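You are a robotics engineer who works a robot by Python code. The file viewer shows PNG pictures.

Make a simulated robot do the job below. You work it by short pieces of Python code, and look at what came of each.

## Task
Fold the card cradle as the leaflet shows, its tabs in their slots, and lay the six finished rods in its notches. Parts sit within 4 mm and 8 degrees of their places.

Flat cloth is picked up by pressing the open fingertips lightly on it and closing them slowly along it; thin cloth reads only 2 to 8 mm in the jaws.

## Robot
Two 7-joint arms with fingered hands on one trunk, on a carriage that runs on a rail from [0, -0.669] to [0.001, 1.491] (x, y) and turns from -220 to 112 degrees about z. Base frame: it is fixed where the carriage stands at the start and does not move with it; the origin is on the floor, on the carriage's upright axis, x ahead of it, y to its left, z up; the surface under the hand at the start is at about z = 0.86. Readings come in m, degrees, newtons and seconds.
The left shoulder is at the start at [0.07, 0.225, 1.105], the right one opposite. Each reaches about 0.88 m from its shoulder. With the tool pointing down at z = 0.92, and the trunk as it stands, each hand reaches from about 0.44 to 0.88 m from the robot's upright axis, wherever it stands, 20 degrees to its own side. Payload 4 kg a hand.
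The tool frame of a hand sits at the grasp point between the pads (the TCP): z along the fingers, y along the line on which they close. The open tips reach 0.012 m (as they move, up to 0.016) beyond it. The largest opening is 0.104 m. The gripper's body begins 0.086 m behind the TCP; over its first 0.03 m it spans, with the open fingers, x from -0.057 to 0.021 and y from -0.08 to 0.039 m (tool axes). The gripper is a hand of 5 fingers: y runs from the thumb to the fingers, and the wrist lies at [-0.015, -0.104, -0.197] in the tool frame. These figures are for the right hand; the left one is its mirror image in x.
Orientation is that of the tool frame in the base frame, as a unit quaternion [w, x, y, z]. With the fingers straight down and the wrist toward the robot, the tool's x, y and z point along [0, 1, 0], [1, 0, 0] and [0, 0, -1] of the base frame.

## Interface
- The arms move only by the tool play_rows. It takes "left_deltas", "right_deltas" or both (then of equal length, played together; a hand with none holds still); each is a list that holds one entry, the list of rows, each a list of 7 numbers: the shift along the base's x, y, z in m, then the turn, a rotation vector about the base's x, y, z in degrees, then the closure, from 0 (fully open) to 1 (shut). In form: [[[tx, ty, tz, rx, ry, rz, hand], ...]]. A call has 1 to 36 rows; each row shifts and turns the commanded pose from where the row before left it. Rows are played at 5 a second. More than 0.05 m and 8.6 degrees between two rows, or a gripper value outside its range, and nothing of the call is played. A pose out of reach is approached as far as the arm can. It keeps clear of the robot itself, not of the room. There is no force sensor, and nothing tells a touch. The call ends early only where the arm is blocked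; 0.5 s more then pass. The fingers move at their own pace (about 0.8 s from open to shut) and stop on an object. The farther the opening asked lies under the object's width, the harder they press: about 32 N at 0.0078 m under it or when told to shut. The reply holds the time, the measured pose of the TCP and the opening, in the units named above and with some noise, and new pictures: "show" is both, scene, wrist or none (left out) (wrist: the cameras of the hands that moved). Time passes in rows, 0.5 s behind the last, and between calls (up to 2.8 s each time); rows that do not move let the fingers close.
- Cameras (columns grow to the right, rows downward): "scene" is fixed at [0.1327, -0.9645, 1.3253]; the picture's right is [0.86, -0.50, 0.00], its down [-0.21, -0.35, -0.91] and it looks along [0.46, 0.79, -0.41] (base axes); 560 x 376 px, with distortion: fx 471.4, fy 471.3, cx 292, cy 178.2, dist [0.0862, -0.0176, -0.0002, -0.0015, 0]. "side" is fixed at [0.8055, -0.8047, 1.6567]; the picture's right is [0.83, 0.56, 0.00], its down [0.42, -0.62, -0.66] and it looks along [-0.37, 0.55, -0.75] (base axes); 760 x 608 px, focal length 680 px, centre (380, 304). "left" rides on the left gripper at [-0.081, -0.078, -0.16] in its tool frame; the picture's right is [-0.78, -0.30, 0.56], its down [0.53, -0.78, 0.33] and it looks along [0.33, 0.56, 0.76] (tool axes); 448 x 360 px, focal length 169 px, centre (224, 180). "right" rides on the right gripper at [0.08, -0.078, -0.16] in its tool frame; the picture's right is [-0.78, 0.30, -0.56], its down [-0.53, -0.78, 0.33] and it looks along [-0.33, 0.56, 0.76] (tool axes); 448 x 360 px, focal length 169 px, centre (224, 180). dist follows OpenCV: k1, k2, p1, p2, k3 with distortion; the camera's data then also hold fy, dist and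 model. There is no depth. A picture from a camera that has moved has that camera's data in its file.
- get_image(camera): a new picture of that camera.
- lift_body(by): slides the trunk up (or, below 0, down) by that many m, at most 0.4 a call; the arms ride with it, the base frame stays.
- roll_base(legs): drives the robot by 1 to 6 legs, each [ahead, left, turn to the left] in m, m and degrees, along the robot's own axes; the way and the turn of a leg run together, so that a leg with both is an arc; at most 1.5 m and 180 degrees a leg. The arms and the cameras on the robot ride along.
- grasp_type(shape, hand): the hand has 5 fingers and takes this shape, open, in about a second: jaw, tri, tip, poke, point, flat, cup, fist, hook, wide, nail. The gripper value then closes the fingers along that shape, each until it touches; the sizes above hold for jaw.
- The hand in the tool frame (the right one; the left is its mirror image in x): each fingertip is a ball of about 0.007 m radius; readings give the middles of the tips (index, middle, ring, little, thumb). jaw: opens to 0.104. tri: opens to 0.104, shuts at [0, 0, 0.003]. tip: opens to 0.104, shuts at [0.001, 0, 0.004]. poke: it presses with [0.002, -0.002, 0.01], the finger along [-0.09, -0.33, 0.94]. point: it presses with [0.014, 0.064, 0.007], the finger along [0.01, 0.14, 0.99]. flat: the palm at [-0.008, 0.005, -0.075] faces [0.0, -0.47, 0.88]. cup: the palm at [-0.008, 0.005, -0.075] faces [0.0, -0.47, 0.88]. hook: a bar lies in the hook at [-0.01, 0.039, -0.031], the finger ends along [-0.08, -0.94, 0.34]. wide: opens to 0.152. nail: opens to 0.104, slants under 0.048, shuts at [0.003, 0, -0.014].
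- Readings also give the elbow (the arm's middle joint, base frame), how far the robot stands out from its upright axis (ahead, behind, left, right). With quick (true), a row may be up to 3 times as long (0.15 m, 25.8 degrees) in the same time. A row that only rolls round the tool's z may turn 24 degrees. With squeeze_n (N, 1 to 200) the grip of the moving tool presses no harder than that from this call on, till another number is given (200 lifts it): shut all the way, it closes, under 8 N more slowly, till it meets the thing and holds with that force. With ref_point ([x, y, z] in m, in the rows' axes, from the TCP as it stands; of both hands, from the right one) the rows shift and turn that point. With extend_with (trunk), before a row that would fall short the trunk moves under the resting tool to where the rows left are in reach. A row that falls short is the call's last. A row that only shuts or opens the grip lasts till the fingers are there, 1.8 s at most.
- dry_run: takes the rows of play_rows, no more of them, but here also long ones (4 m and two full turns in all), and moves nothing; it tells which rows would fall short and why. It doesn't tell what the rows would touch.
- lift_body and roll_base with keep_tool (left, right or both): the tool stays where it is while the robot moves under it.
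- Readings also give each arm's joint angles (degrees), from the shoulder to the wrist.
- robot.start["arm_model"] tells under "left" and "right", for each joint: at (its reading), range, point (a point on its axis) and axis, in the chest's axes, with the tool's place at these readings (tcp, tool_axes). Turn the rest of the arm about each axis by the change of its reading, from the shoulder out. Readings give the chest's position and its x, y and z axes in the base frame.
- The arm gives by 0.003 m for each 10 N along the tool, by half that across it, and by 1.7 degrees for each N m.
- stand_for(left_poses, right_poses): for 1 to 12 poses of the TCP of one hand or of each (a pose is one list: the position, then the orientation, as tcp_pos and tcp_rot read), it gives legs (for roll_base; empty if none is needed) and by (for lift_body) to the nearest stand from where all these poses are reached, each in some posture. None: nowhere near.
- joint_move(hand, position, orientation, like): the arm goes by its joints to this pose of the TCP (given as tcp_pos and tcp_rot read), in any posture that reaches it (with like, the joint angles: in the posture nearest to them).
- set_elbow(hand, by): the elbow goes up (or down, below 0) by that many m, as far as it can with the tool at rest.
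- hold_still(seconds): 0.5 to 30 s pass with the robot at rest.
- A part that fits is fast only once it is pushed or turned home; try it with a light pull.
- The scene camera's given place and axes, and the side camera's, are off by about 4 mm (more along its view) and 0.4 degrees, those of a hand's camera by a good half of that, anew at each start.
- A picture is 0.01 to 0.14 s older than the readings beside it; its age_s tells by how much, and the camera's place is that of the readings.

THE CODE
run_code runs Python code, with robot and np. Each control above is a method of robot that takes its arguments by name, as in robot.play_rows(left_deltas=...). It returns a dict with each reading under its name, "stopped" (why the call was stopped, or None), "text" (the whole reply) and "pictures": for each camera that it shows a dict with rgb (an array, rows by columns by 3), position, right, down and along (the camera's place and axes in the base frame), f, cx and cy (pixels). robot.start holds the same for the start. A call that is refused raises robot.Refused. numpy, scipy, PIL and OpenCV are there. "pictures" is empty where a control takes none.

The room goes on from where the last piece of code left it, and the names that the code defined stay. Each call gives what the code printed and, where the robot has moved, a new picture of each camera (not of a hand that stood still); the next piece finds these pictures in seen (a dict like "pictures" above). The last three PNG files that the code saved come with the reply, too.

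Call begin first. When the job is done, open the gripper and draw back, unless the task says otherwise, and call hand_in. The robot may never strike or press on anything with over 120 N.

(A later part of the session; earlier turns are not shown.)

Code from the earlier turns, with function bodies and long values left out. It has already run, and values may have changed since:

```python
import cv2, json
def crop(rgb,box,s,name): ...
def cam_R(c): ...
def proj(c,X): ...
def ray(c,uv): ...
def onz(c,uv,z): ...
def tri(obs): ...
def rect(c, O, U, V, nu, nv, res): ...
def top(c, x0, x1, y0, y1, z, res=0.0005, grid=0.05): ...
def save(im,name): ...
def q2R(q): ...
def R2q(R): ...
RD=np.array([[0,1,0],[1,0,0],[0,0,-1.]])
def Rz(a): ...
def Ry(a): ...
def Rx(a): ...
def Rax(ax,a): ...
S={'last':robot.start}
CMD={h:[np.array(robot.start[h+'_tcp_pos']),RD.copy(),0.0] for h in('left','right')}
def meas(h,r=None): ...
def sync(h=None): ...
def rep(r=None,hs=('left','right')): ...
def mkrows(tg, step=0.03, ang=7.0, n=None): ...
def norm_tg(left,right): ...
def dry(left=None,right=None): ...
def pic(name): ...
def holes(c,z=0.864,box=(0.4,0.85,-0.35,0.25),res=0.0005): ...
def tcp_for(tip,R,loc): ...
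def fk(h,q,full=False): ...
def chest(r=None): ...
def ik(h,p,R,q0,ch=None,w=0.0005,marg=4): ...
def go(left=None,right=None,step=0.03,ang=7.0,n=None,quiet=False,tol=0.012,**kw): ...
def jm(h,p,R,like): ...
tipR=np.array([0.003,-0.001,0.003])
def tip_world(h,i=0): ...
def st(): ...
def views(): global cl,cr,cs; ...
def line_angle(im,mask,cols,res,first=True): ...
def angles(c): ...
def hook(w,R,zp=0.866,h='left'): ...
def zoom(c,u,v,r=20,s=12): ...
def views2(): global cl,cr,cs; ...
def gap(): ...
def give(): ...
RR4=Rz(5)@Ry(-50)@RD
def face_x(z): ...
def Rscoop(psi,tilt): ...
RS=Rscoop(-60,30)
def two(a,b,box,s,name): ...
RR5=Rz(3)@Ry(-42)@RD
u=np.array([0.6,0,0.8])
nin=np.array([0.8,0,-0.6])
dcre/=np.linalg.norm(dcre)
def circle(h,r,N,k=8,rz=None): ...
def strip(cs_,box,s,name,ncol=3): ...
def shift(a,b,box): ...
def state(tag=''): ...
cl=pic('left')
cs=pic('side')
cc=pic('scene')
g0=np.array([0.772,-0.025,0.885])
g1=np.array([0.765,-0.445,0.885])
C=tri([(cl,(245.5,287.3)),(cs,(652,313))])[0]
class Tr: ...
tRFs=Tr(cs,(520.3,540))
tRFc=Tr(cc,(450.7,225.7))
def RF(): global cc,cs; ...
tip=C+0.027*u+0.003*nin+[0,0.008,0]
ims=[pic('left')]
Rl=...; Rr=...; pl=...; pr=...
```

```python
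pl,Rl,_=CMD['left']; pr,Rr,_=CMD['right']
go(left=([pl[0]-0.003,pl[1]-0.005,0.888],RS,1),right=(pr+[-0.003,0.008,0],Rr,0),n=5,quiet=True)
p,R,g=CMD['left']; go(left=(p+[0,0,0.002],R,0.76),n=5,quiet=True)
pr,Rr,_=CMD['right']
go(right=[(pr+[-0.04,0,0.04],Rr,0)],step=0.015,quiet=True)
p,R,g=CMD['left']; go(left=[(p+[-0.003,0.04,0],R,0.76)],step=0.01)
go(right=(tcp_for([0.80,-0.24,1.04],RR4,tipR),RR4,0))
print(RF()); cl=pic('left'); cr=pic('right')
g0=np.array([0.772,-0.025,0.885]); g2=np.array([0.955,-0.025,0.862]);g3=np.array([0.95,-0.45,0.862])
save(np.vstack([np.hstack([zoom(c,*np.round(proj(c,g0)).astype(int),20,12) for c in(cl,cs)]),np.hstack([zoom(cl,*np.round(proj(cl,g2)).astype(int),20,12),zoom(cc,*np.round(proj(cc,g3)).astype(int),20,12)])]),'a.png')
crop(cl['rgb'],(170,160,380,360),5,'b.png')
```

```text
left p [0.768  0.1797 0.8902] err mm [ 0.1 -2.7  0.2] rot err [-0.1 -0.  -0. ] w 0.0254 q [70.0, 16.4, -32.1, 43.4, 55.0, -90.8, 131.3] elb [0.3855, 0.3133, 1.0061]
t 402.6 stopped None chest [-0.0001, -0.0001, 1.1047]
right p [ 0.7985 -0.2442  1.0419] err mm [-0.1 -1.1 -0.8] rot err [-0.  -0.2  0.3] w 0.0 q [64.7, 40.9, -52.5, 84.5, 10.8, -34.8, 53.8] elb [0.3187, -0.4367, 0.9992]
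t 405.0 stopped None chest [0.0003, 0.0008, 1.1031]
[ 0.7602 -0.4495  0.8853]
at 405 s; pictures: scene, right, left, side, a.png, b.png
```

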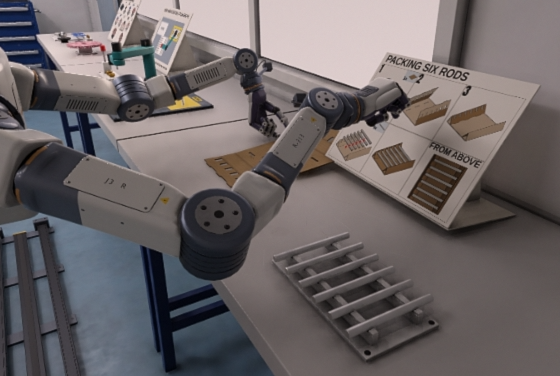

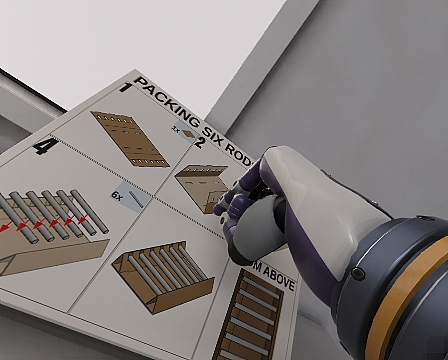

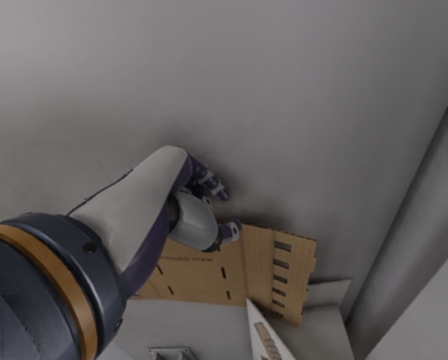

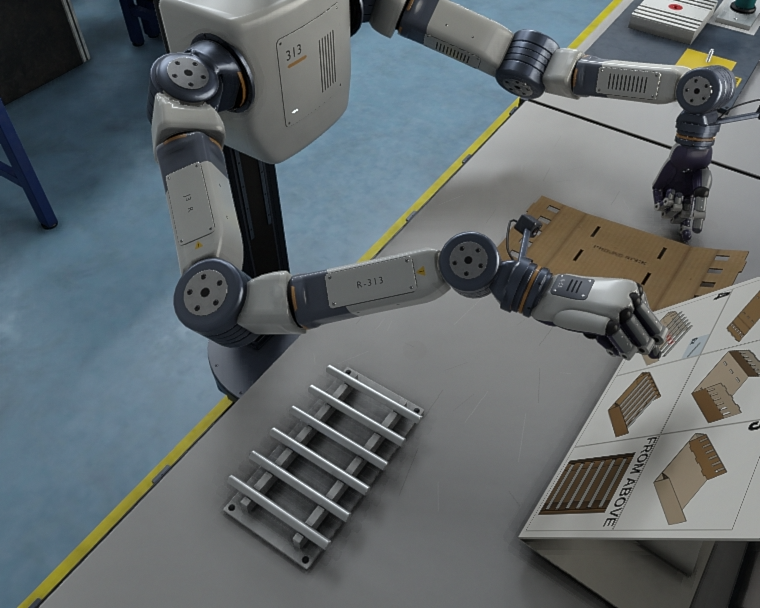

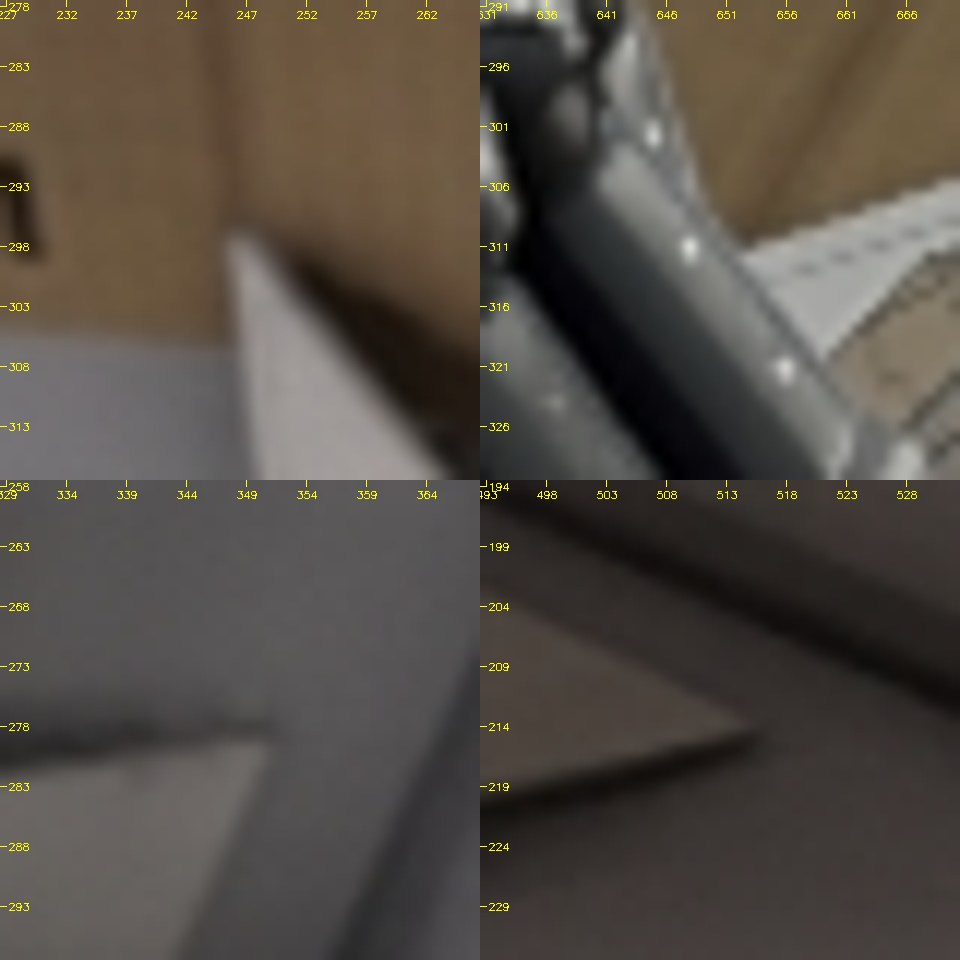

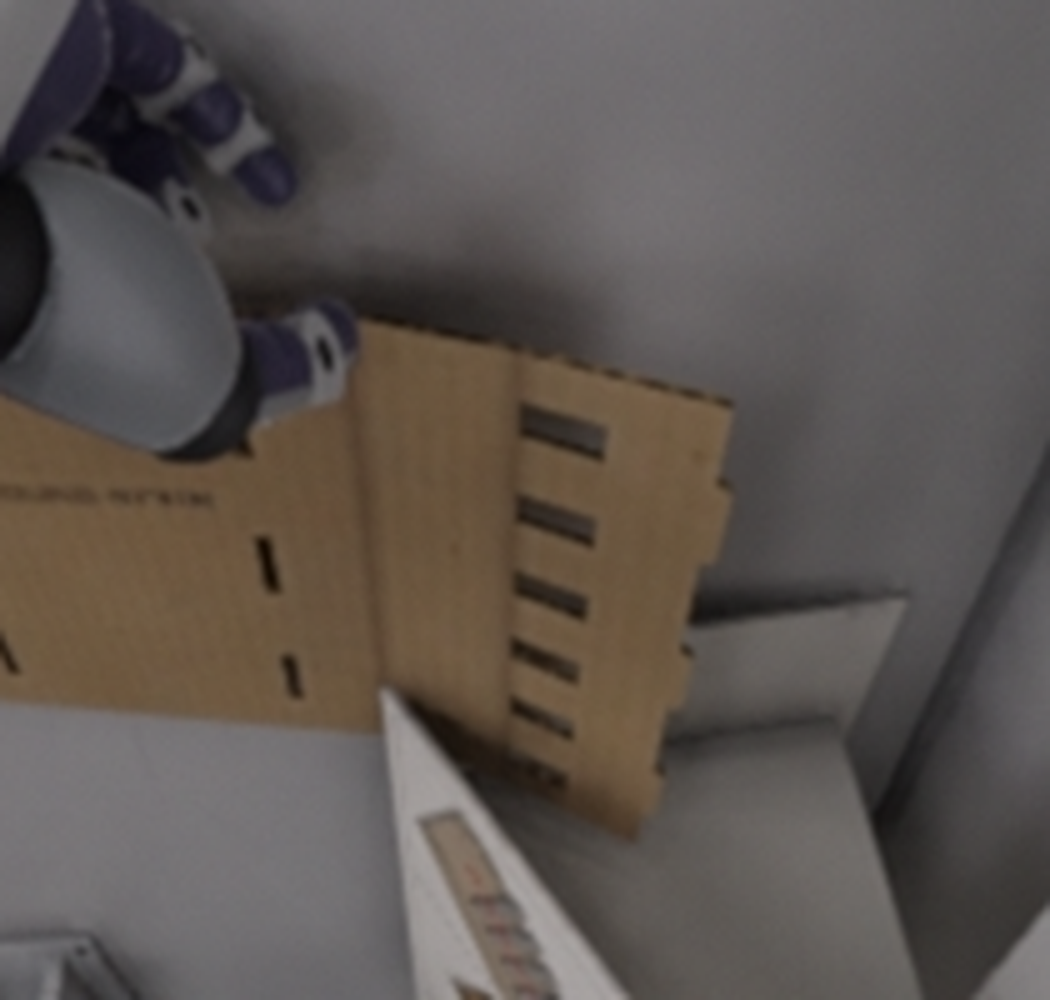

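```python
C=onz(cl,(245.7,297),0.886); RLc=onz(cl,(351.3,279),0.863); RRc=onz(cc,(516,214.5),0.863); rf=RF(); print(C,RLc,RRc,rf)
F0=(C+rf)/2; Q0=(RLc+RRc)/2; Q0[2]=0.860
tilt=np.degrees(np.arcsin((F0[2]-0.864)/0.19)); print('tilt',tilt,Q0)
a=np.radians(60-tilt); ub=np.array([np.cos(a),0,np.sin(a)]); nb=np.array([np.sin(a),0,-np.cos(a)])
Pc=F0+0.17*ub+[0,0.02,0]; tipc=Pc-0.007*nb; dq=Q0-tipc; dq[1]=0; rad=np.linalg.norm(dq); dq/=rad; print(tipc,dq,rad)
RR7=Rz(3)@Ry(-45)@RD
dry(right=[(tcp_for(tipc-0.02*dq,RR7,tipR),RR7,0),(tcp_for(tipc+[0.02,0,0.01],RR7,tipR),RR7,0)])
go(right=(tcp_for(tipc-0.012*dq,RR7,tipR),RR7,0),step=0.02)
ims=[pic('left')]
for i in range(10):
    p,R,g=CMD['right']; go(right=(p+0.003*dq,R,0),n=2,quiet=True)
    e=(meas('right')[0]-CMD['right'][0])*1000
    print(i,np.round(tip_world('right'),4),np.round(e,1),round(e@dq,1),RF())
    if e@dq<-5: break
ims.append(pic('left'))
strip(ims,(190,180,360,350),4,'a.png',2)
```

```text
[ 0.76988695 -0.02032396  0.886     ] [ 0.95928614 -0.02812871  0.863     ] [ 0.95014055 -0.45566611  0.863     ] [ 0.7602 -0.4495  0.8854]
tilt 6.558091521959135 [ 0.95471335 -0.24189741  0.86      ]
[ 0.86067908 -0.21491198  1.02642253] [ 0.49193576  0.         -0.8706315 ] 0.19115151958010537
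every row is in reach
right fingertips at the last pose, as now bent (base frame): [[0.882, -0.215, 1.038], [0.844, -0.229, 1.07], [0.837, -0.246, 1.073], [0.831, -0.258, 1.077], [0.848, -0.214, 1.066]]
right p [ 0.8523 -0.2181  1.0404] err mm [-1.2 -0.1  0.7] rot err [-0.1  0.1  0.1] w 0.0 q [73.4, 30.4, -57.9, 67.3, 16.5, -35.2, 48.7] elb [0.3597, -0.3832, 1.0284]
t 406.4 stopped None chest [0.0007, 0.0002, 1.1038]
0 [ 0.8567 -0.2154  1.0342] [-1.2 -0.9 -0.9] 0.2 [ 0.7602 -0.4496  0.8854]
1 [ 0.8592 -0.2153  1.0345] [-0.2 -0.8  2. ] -1.8 [ 0.7602 -0.4495  0.8853]
2 [ 0.8599 -0.215   1.029 ] [-0.9 -0.5 -0.9] 0.3 [ 0.7602 -0.4496  0.8854]
3 [ 0.86   -0.2149  1.0265] [-1.3 -0.3 -0.9] 0.1 [ 0.7609 -0.4496  0.8912]
4 [ 0.8626 -0.2153  1.0236] [ 0.1  0.1 -0.2] 0.3 [ 0.7617 -0.4495  0.8923]
5 [ 0.863  -0.2161  1.0231] [-1.  -0.7  1.9] -2.1 [ 0.7657 -0.4503  0.8894]
6 [ 0.8634 -0.2169  1.024 ] [-2.8 -0.7  4.8] -5.5 [ 0.7666 -0.4503  0.8889]
at 413 s; pictures: scene, right, side, a.png
```

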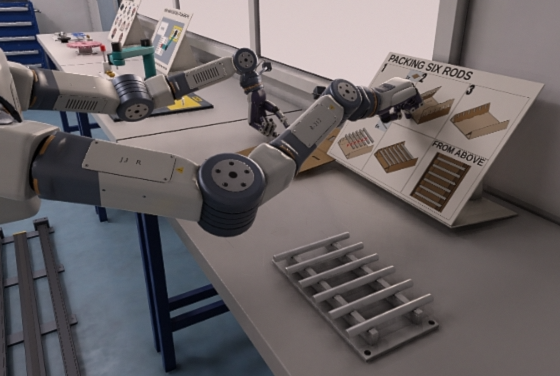

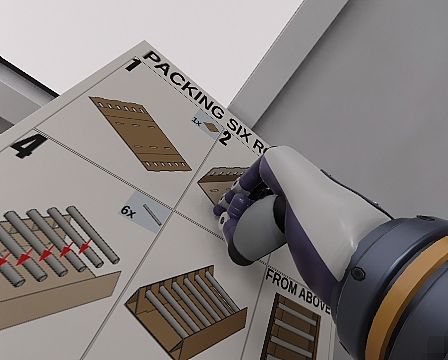

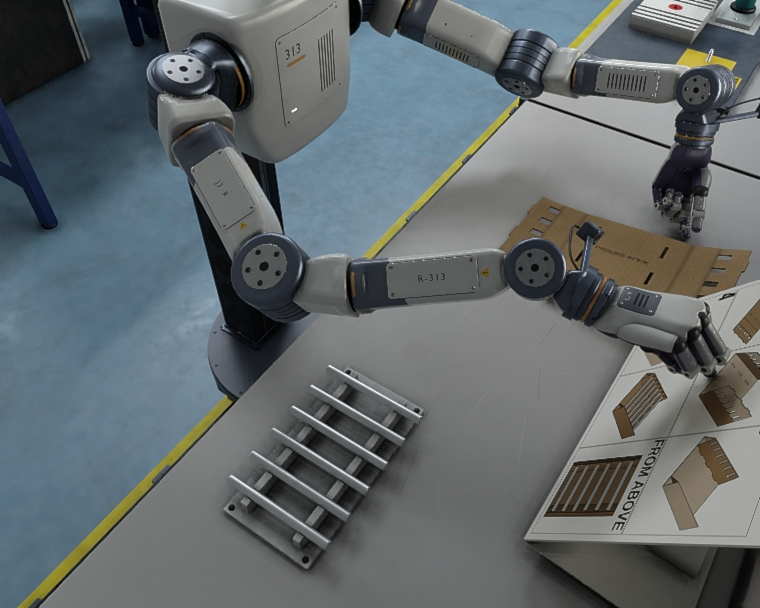

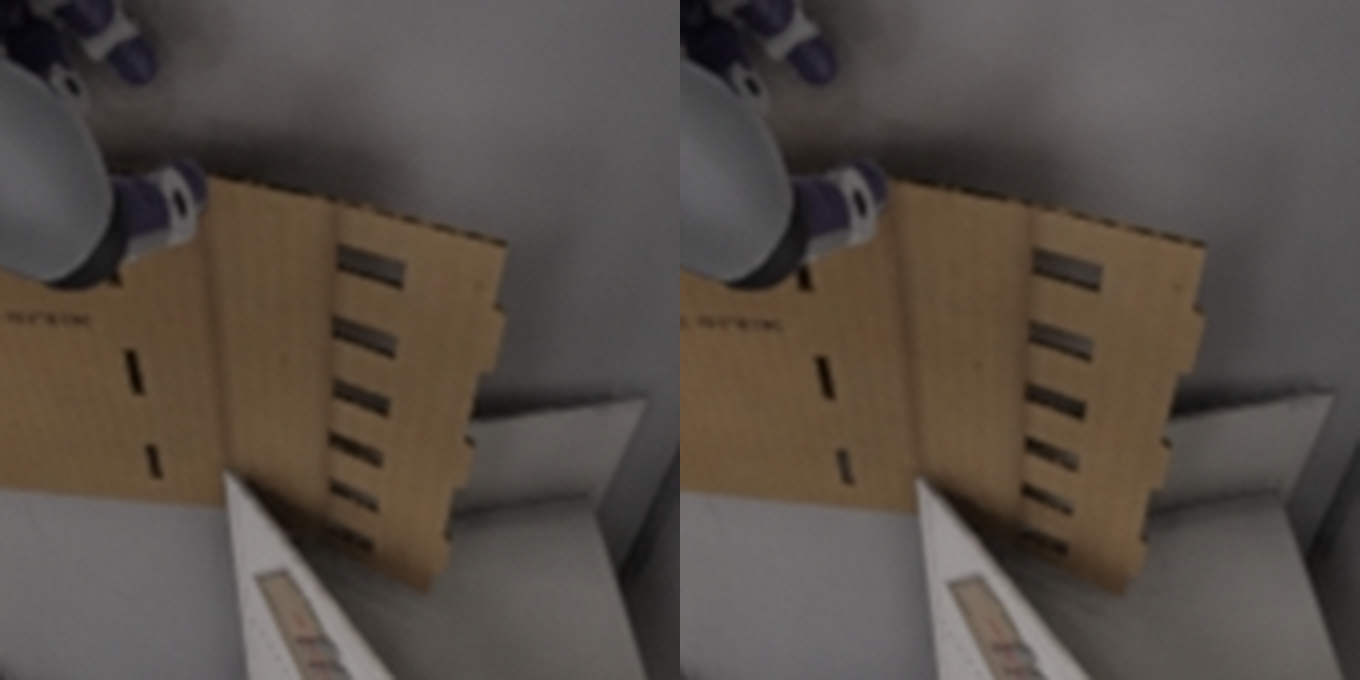

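```python
Q0=Q0+[0.006,0,0]
def roll_leaf(deg,n=2):
    p,R,g=CMD['right']; t=p+R@tipR
    d=t-Q0; d[1]=0
    t2=t+(Ry(deg)@d-d)
    go(right=(tcp_for(t2,R,tipR),R,0),n=n,quiet=True)
    e=(meas('right')[0]-CMD['right'][0])*1000; dq=-d/np.linalg.norm(d)
    print(np.round(tip_world('right'),4),np.round(e,1),round(e@dq,1),RF())
ims=[pic('left')]; sc=[pic('scene')]
for i in range(5):
    roll_leaf(1.2); ims.append(pic('left')); sc.append(cc)
strip(ims,(190,180,360,350),3.1,'a.png'); strip([sc[0],sc[-1]],(190,40,560,250),2.2,'b.png',2)
```

```text
[ 0.8626 -0.2175  1.023 ] [-4.4 -2.2  2.9] -4.8 [ 0.7693 -0.4518  0.8885]
[ 0.8676 -0.216   1.0252] [-2.9 -0.8  2. ] -3.2 [ 0.7812 -0.457   0.8883]
[ 0.8672 -0.2169  1.0241] [-3.6 -1.9  1.6] -3.1 [ 0.7812 -0.457   0.8883]
[ 0.8718 -0.2165  1.0255] [-2.7 -1.2  1.1] -2.2 [ 0.7928 -0.4627  0.8887]
[ 0.8771 -0.2165  1.0285] [-3.9 -2.   1.7] -3.2 [ 0.8019 -0.4659  0.8885]
at 417 s; pictures: scene, right, side, a.png, b.png
```

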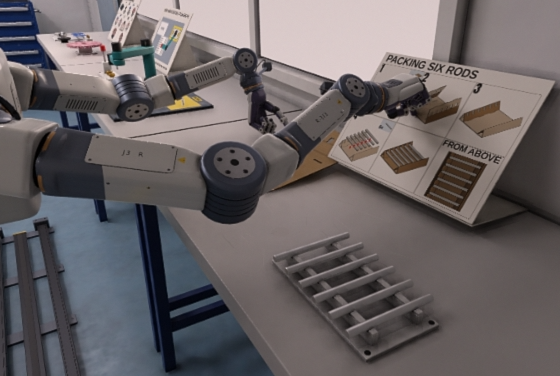

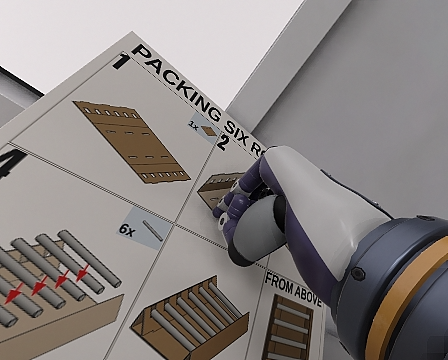

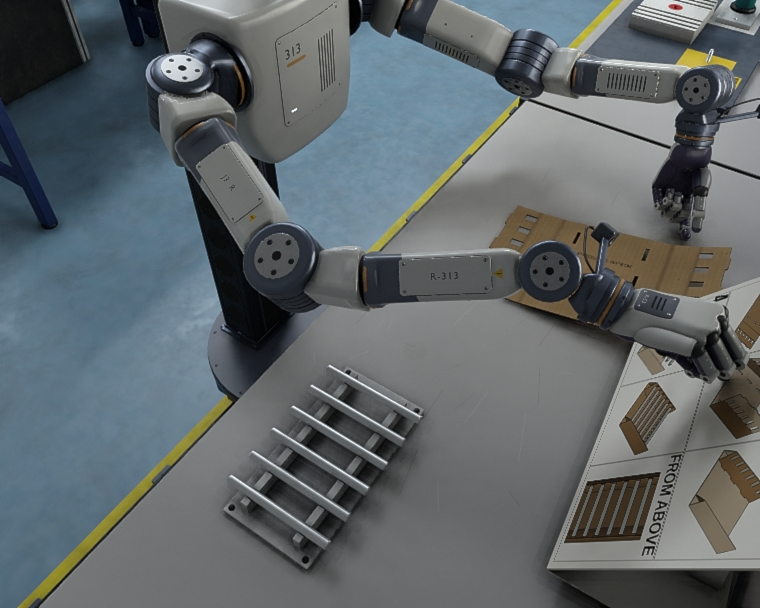

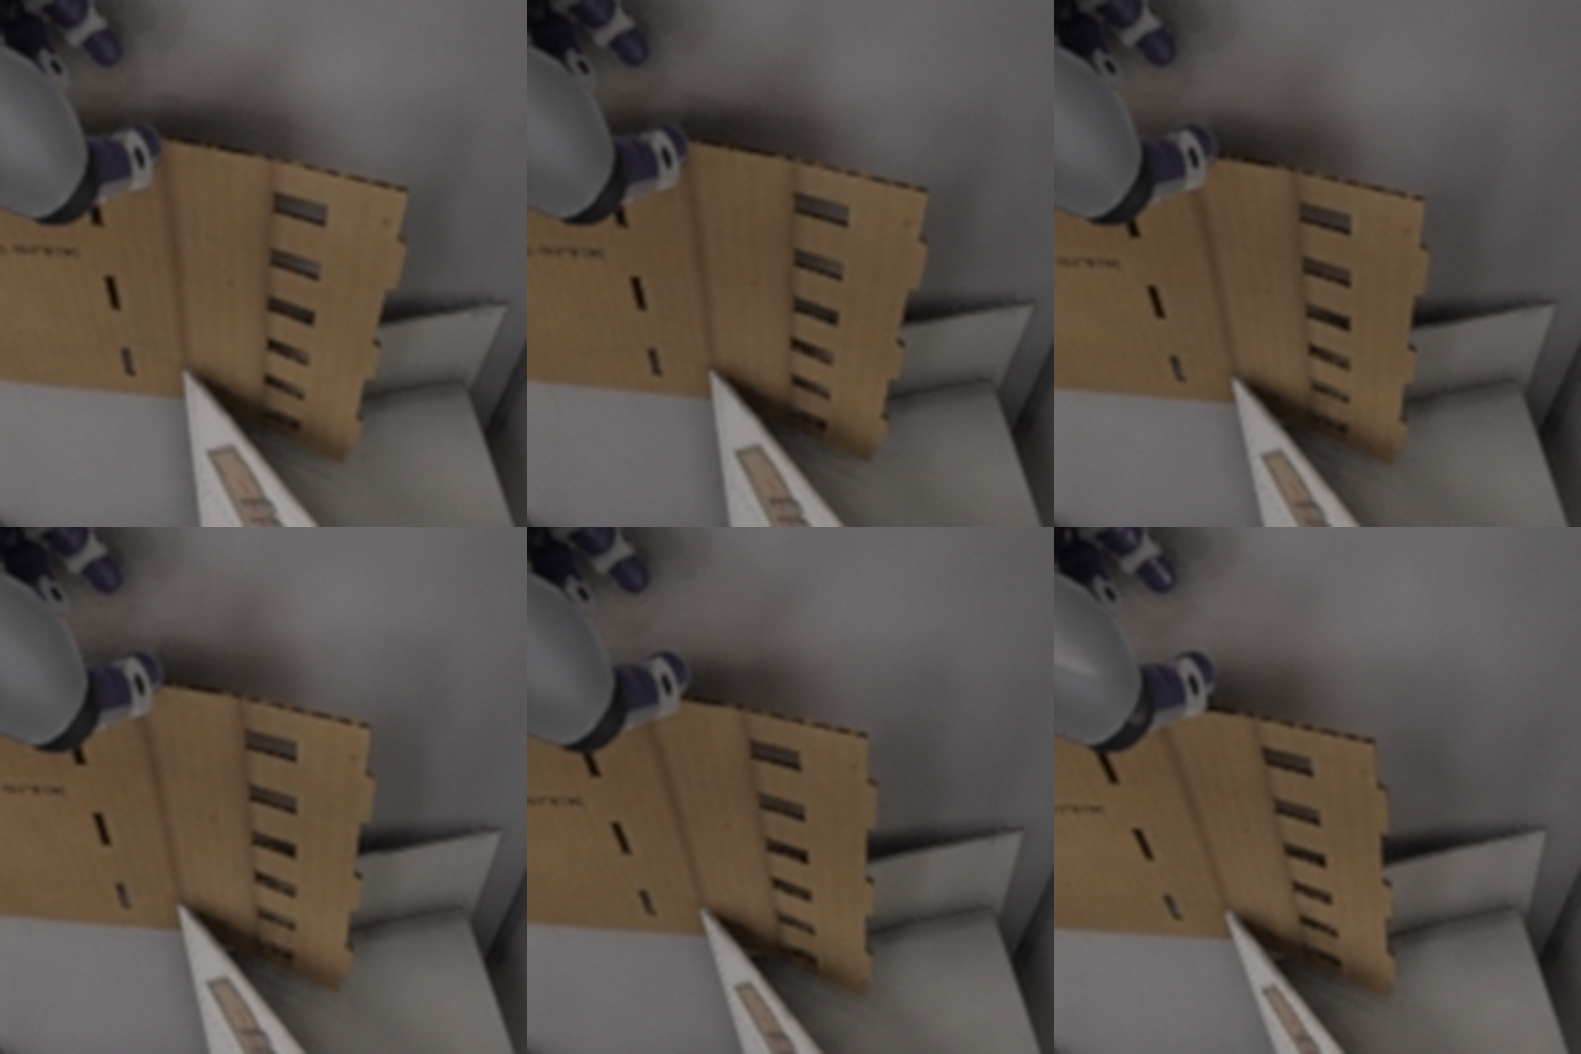

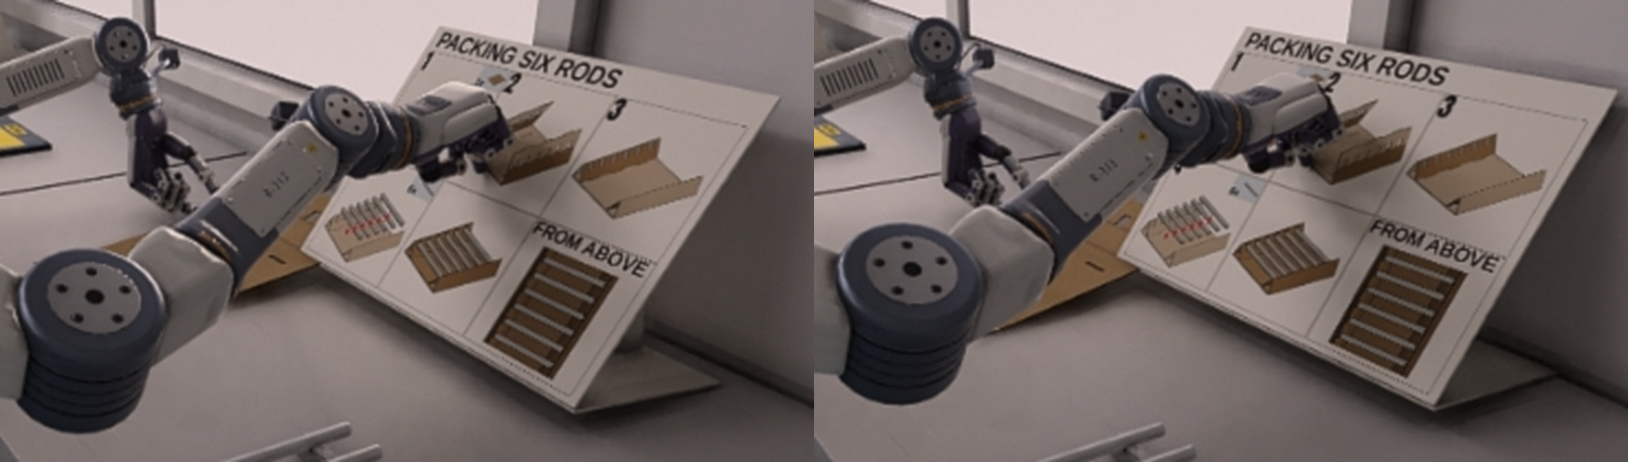

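```python
p,R,g=CMD['right']; go(right=[(p+[-0.02,0,0.025],R,0),(tcp_for([0.74,-0.05,0.99],RR5,tipR),RR5,0)],step=0.02)
print(RF()); cl=pic('left'); cr=pic('right')
g0=np.array([0.765,-0.04,0.887]); g1=np.array([0.75,0.135,0.887])
save(np.vstack([np.hstack([zoom(c,*np.round(proj(c,g)).astype(int),20,12) for c in(cr,cl,cs)]) for g in(g0,g1)]),'a.png')
```

```text
right p [ 0.7375 -0.0547  0.993 ] err mm [-1.4 -1.6  0.1] rot err [-0.1 -0.2 -0.3] w 0.0 q [63.3, 21.7, -59.3, 93.2, -1.9, -64.3, 61.7] elb [0.3631, -0.3333, 0.9684]
t 420.6 stopped None chest [-0.0013, -0.0004, 1.1055]
[ 0.7986 -0.466   0.8846]
at 421 s; pictures: scene, right, side, a.png
```

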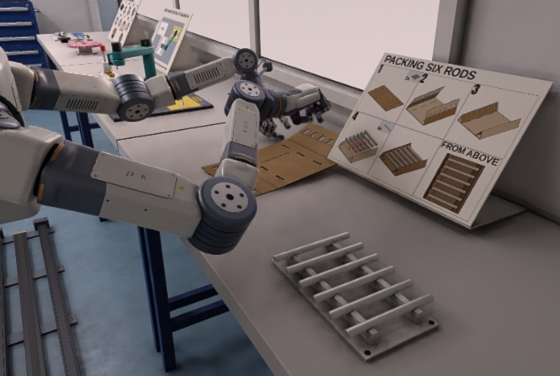

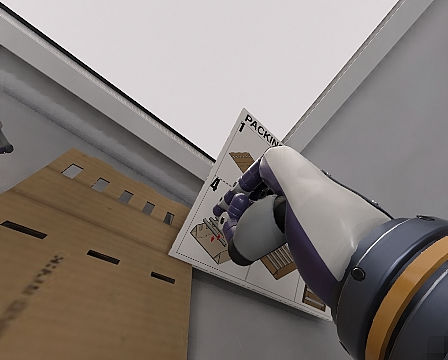

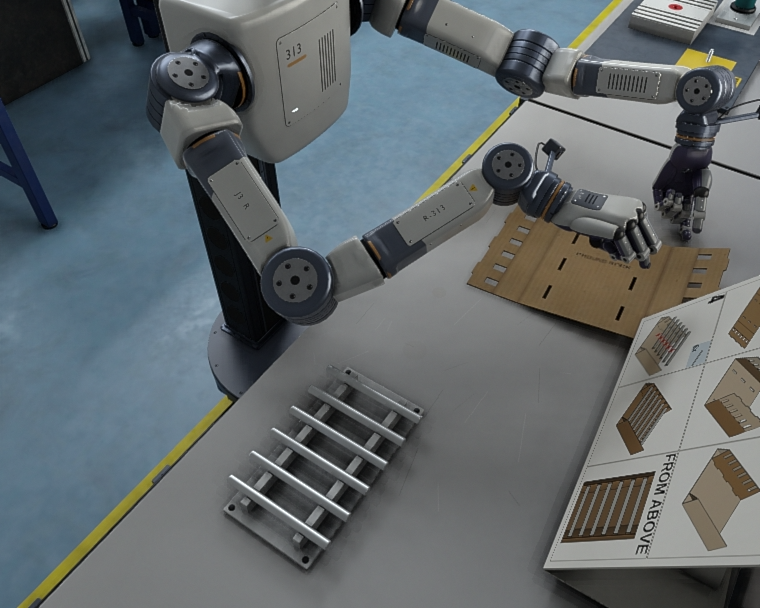

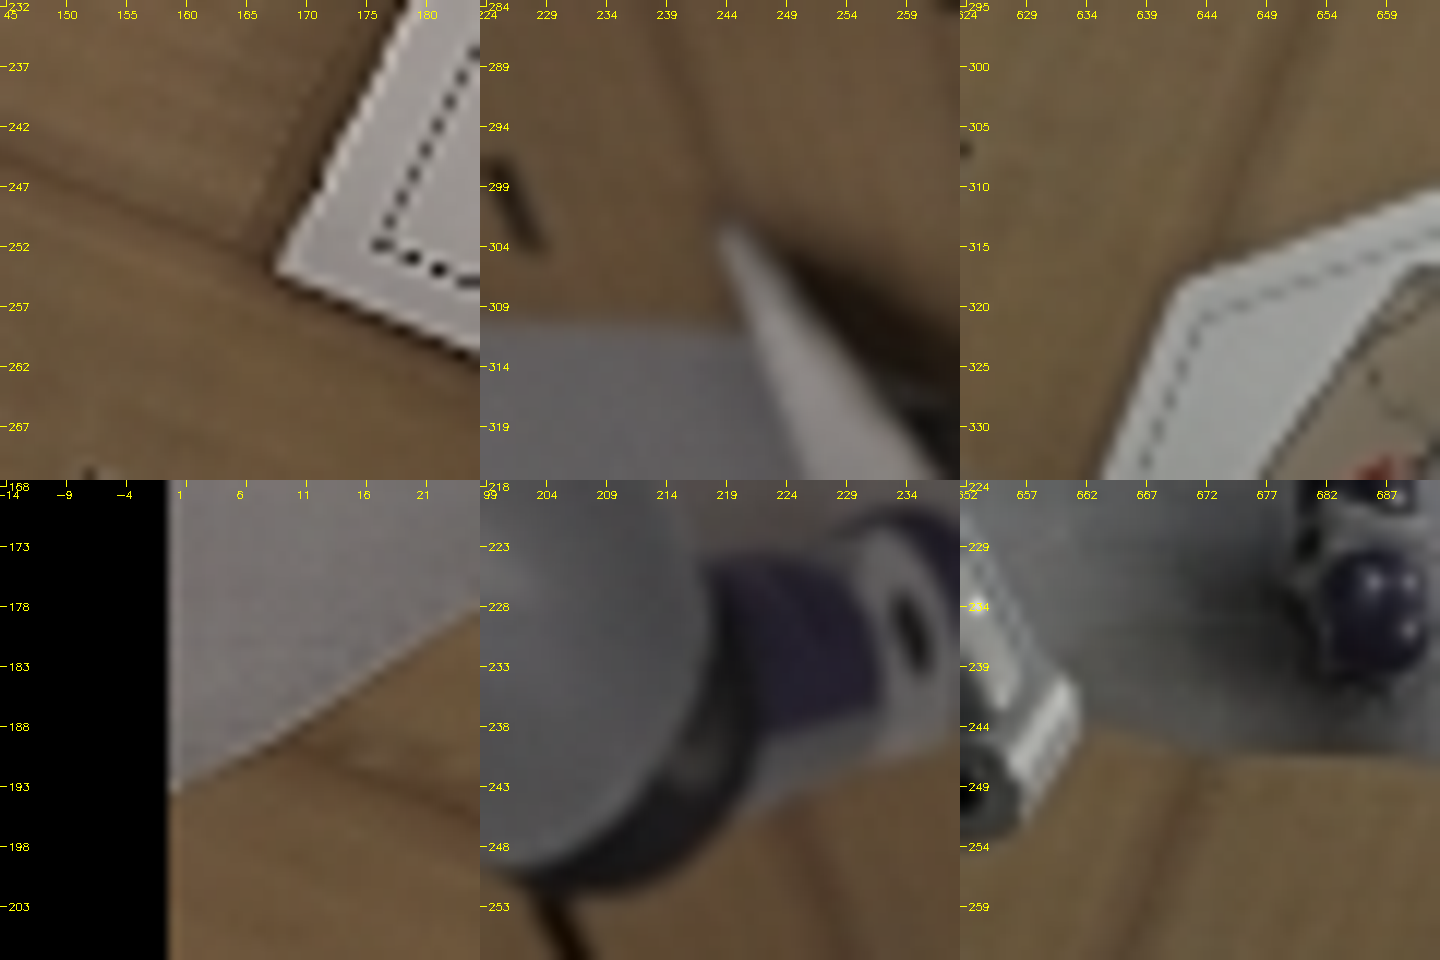

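```python
Cn=tri([(cr,(167.3,254)),(cl,(243.5,302)),(cs,(641.5,318.3))]); E=tri([(cr,(8.5,189.7)),(cs,(672.5,246.3))]); print(Cn,E)
C=Cn[0]; E=E[0]; dcre=(E-C); dcre[2]=0; dcre/=np.linalg.norm(dcre); xn=np.array([dcre[1],-dcre[0],0]); print(dcre)
pin=E-0.012*xn-0.023*dcre; pin[2]=0.886
RS2=Rz(3)@RS
go(left=[([*(pin+0.045*dcre)[:2],0.8895],RS2,0.76),([pin[0],pin[1]-0.002,0.8895],RS2,0.76)],step=0.01,quiet=True)
go(left=(pin,RS2,0.97),n=6,quiet=True,squeeze_n=200)
go(left=(None,None,1.0)); 
go(left=(pin+[0.02,0.035,0.004],RS,1),step=0.006); print(RF())
ims=[pic('left')]; sc=[cc]
for i in range(4):
    p,R,g=CMD['left']; go(left=(p+[0.0,-0.001,0.015],Rx(1.4)@Ry(-3)@R,1),n=4,quiet=True); print(np.round(meas('left')[0],4),S['last']['left_gripper_width'],RF()); ims.append(pic('left')); sc.append(cc)
strip(ims,(170,170,360,360),2.8,'a.png'); strip([sc[0],sc[-1]],(190,40,560,250),2.2,'b.png',2)
```

```text
(array([ 0.76506438, -0.04443877,  0.88363269]), [array([-1. ,  1.4]), array([0.4, 1. ]), array([ 0.6, -0.1])]) (array([0.75297123, 0.13425919, 0.88308394]), [array([0., 0.]), array([ 0., -0.])])
[-0.0675193   0.99771797  0.        ]
left p [0.7418 0.1094 0.8868] err mm [-0.8 -1.1  0.8] rot err [ 0.1 -0.1 -0.2] w 0.0138 q [63.7, 13.6, -32.8, 58.4, 51.5, -92.6, 146.0] elb [0.3769, 0.2955, 0.9716]
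t 425.8 stopped None chest [-0.0013, -0.0002, 1.1055]
left p [0.7626 0.1442 0.8904] err mm [ 0.  -1.3  0.4] rot err [-0.4 -0.1 -0. ] w 0.0117 q [68.3, 13.9, -31.7, 47.1, 53.3, -91.3, 135.5] elb [0.3842, 0.2957, 0.997]
t 427.7 stopped None chest [-0.0012, -0.0004, 1.1055]
[ 0.8015 -0.4306  0.8669]
[0.7624 0.1427 0.9061] 0.0104 [ 0.7732 -0.4439  0.8821]
[0.7618 0.1424 0.9204] 0.011 [ 0.7705 -0.444   0.8788]
[0.7626 0.1398 0.9349] 0.0101 [ 0.7676 -0.4434  0.8751]
[0.7616 0.1387 0.9498] 0.0097 [ 0.7639 -0.444   0.8732]
at 433 s; pictures: scene, left, side, a.png, b.png
```

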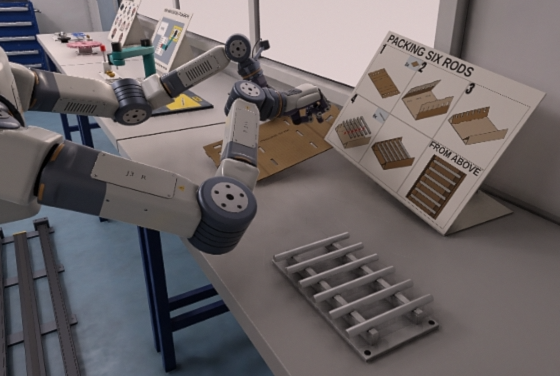

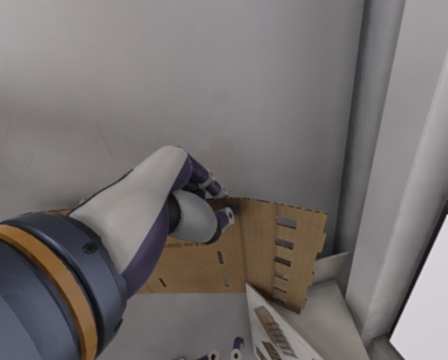

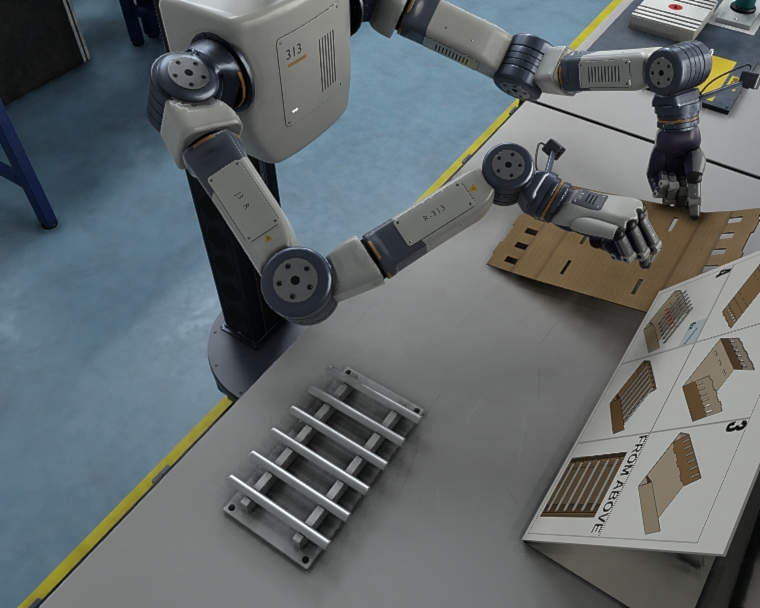

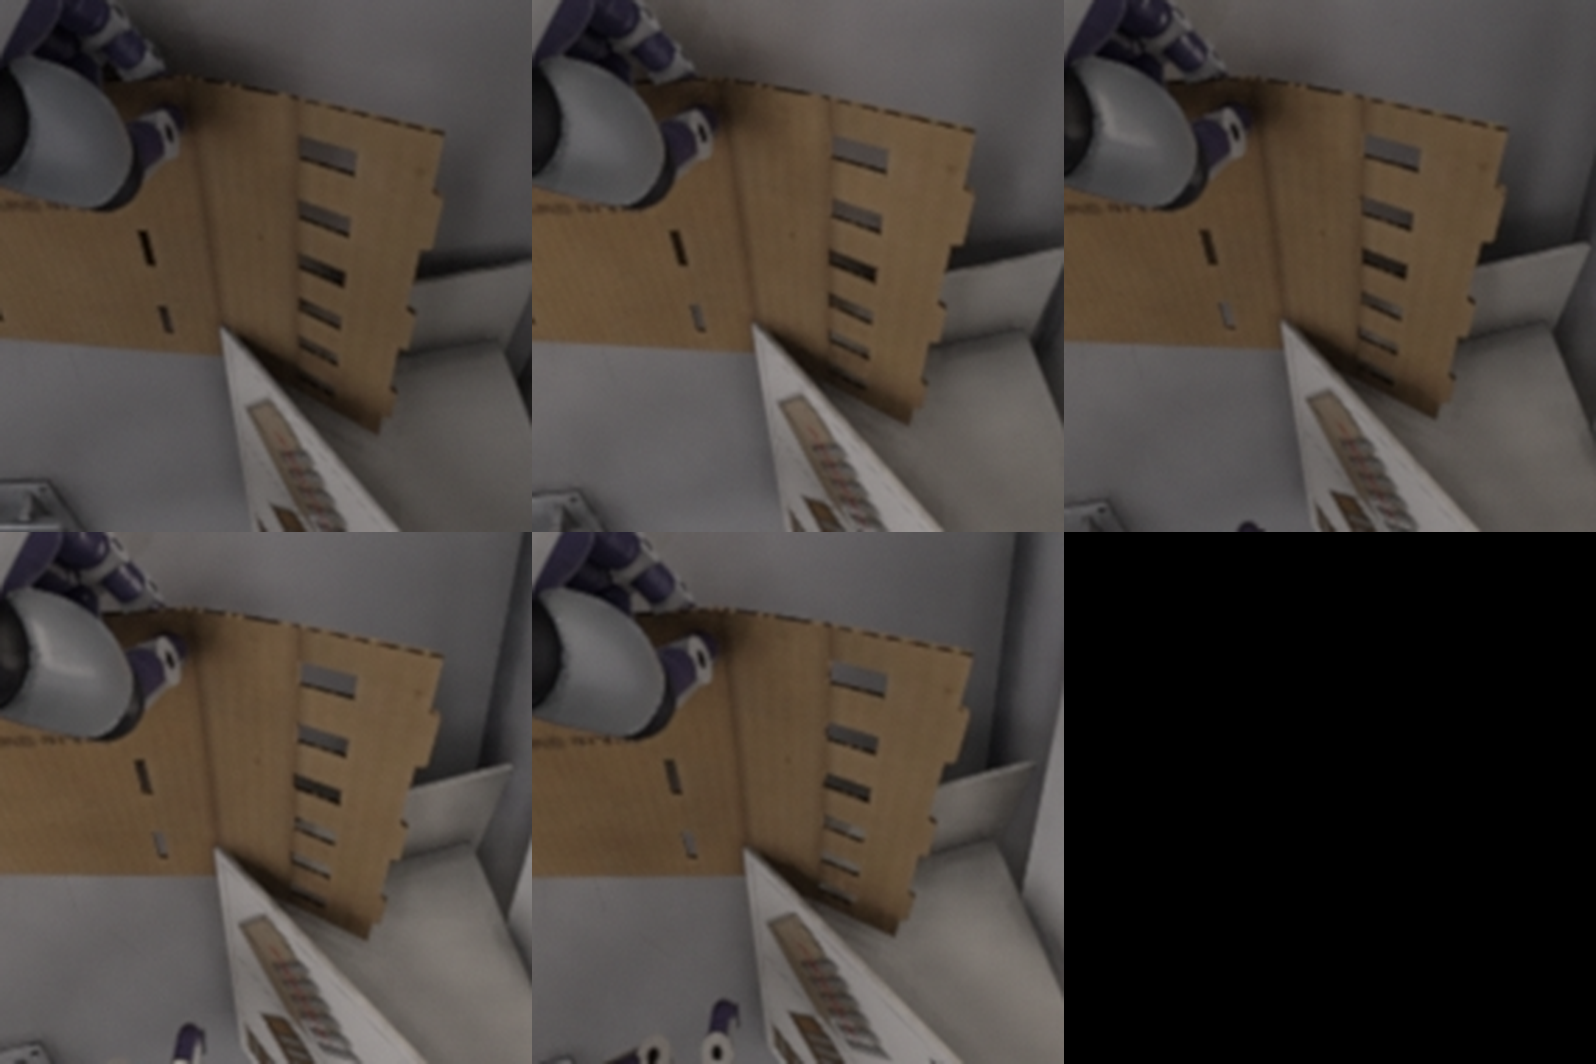

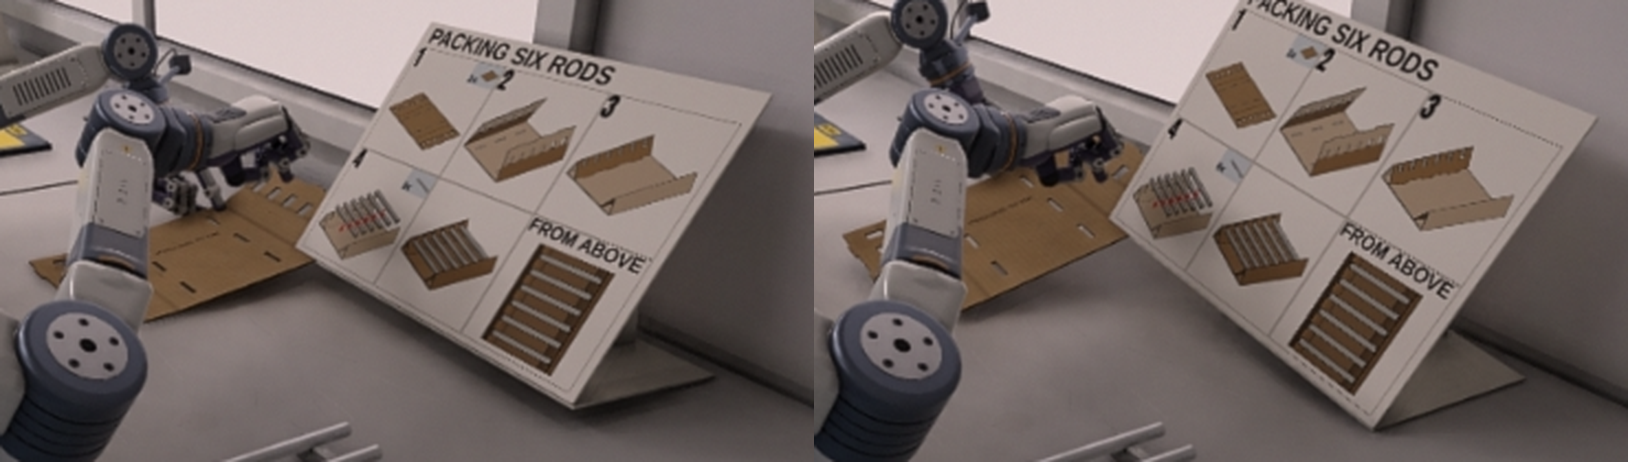

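```python
ims=[pic('left')]; sc=[cc]; sd=[cs]
for i in range(4):
    p,R,g=CMD['left']; go(left=(p+[0.0,-0.002,0.012],Rx(1.1)@Ry(-3)@R,1),n=4,quiet=True); print(np.round(meas('left')[0],4),S['last']['left_gripper_width'],RF()); ims.append(pic('left')); sc.append(cc); sd.append(cs)
strip(ims,(170,170,360,360),2.8,'a.png'); strip([sc[0],sc[-1]],(190,20,560,250),2.2,'b.png',2); strip([sd[0],sd[-1]],(470,160,760,600),2.5,'c.png',2)
```

```text
[0.7622 0.1375 0.9628] 0.0088 [ 0.7587 -0.4434  0.8722]
[0.7618 0.1354 0.9741] 0.0089 [ 0.7528 -0.4449  0.8741]
[0.7619 0.1331 0.9849] 0.0096 [ 0.7505 -0.4437  0.8726]
[0.7631 0.1309 0.9968] 0.0112 [ 0.7481 -0.4437  0.876 ]
at 438 s; pictures: scene, left, side, a.png, b.png, c.png
```

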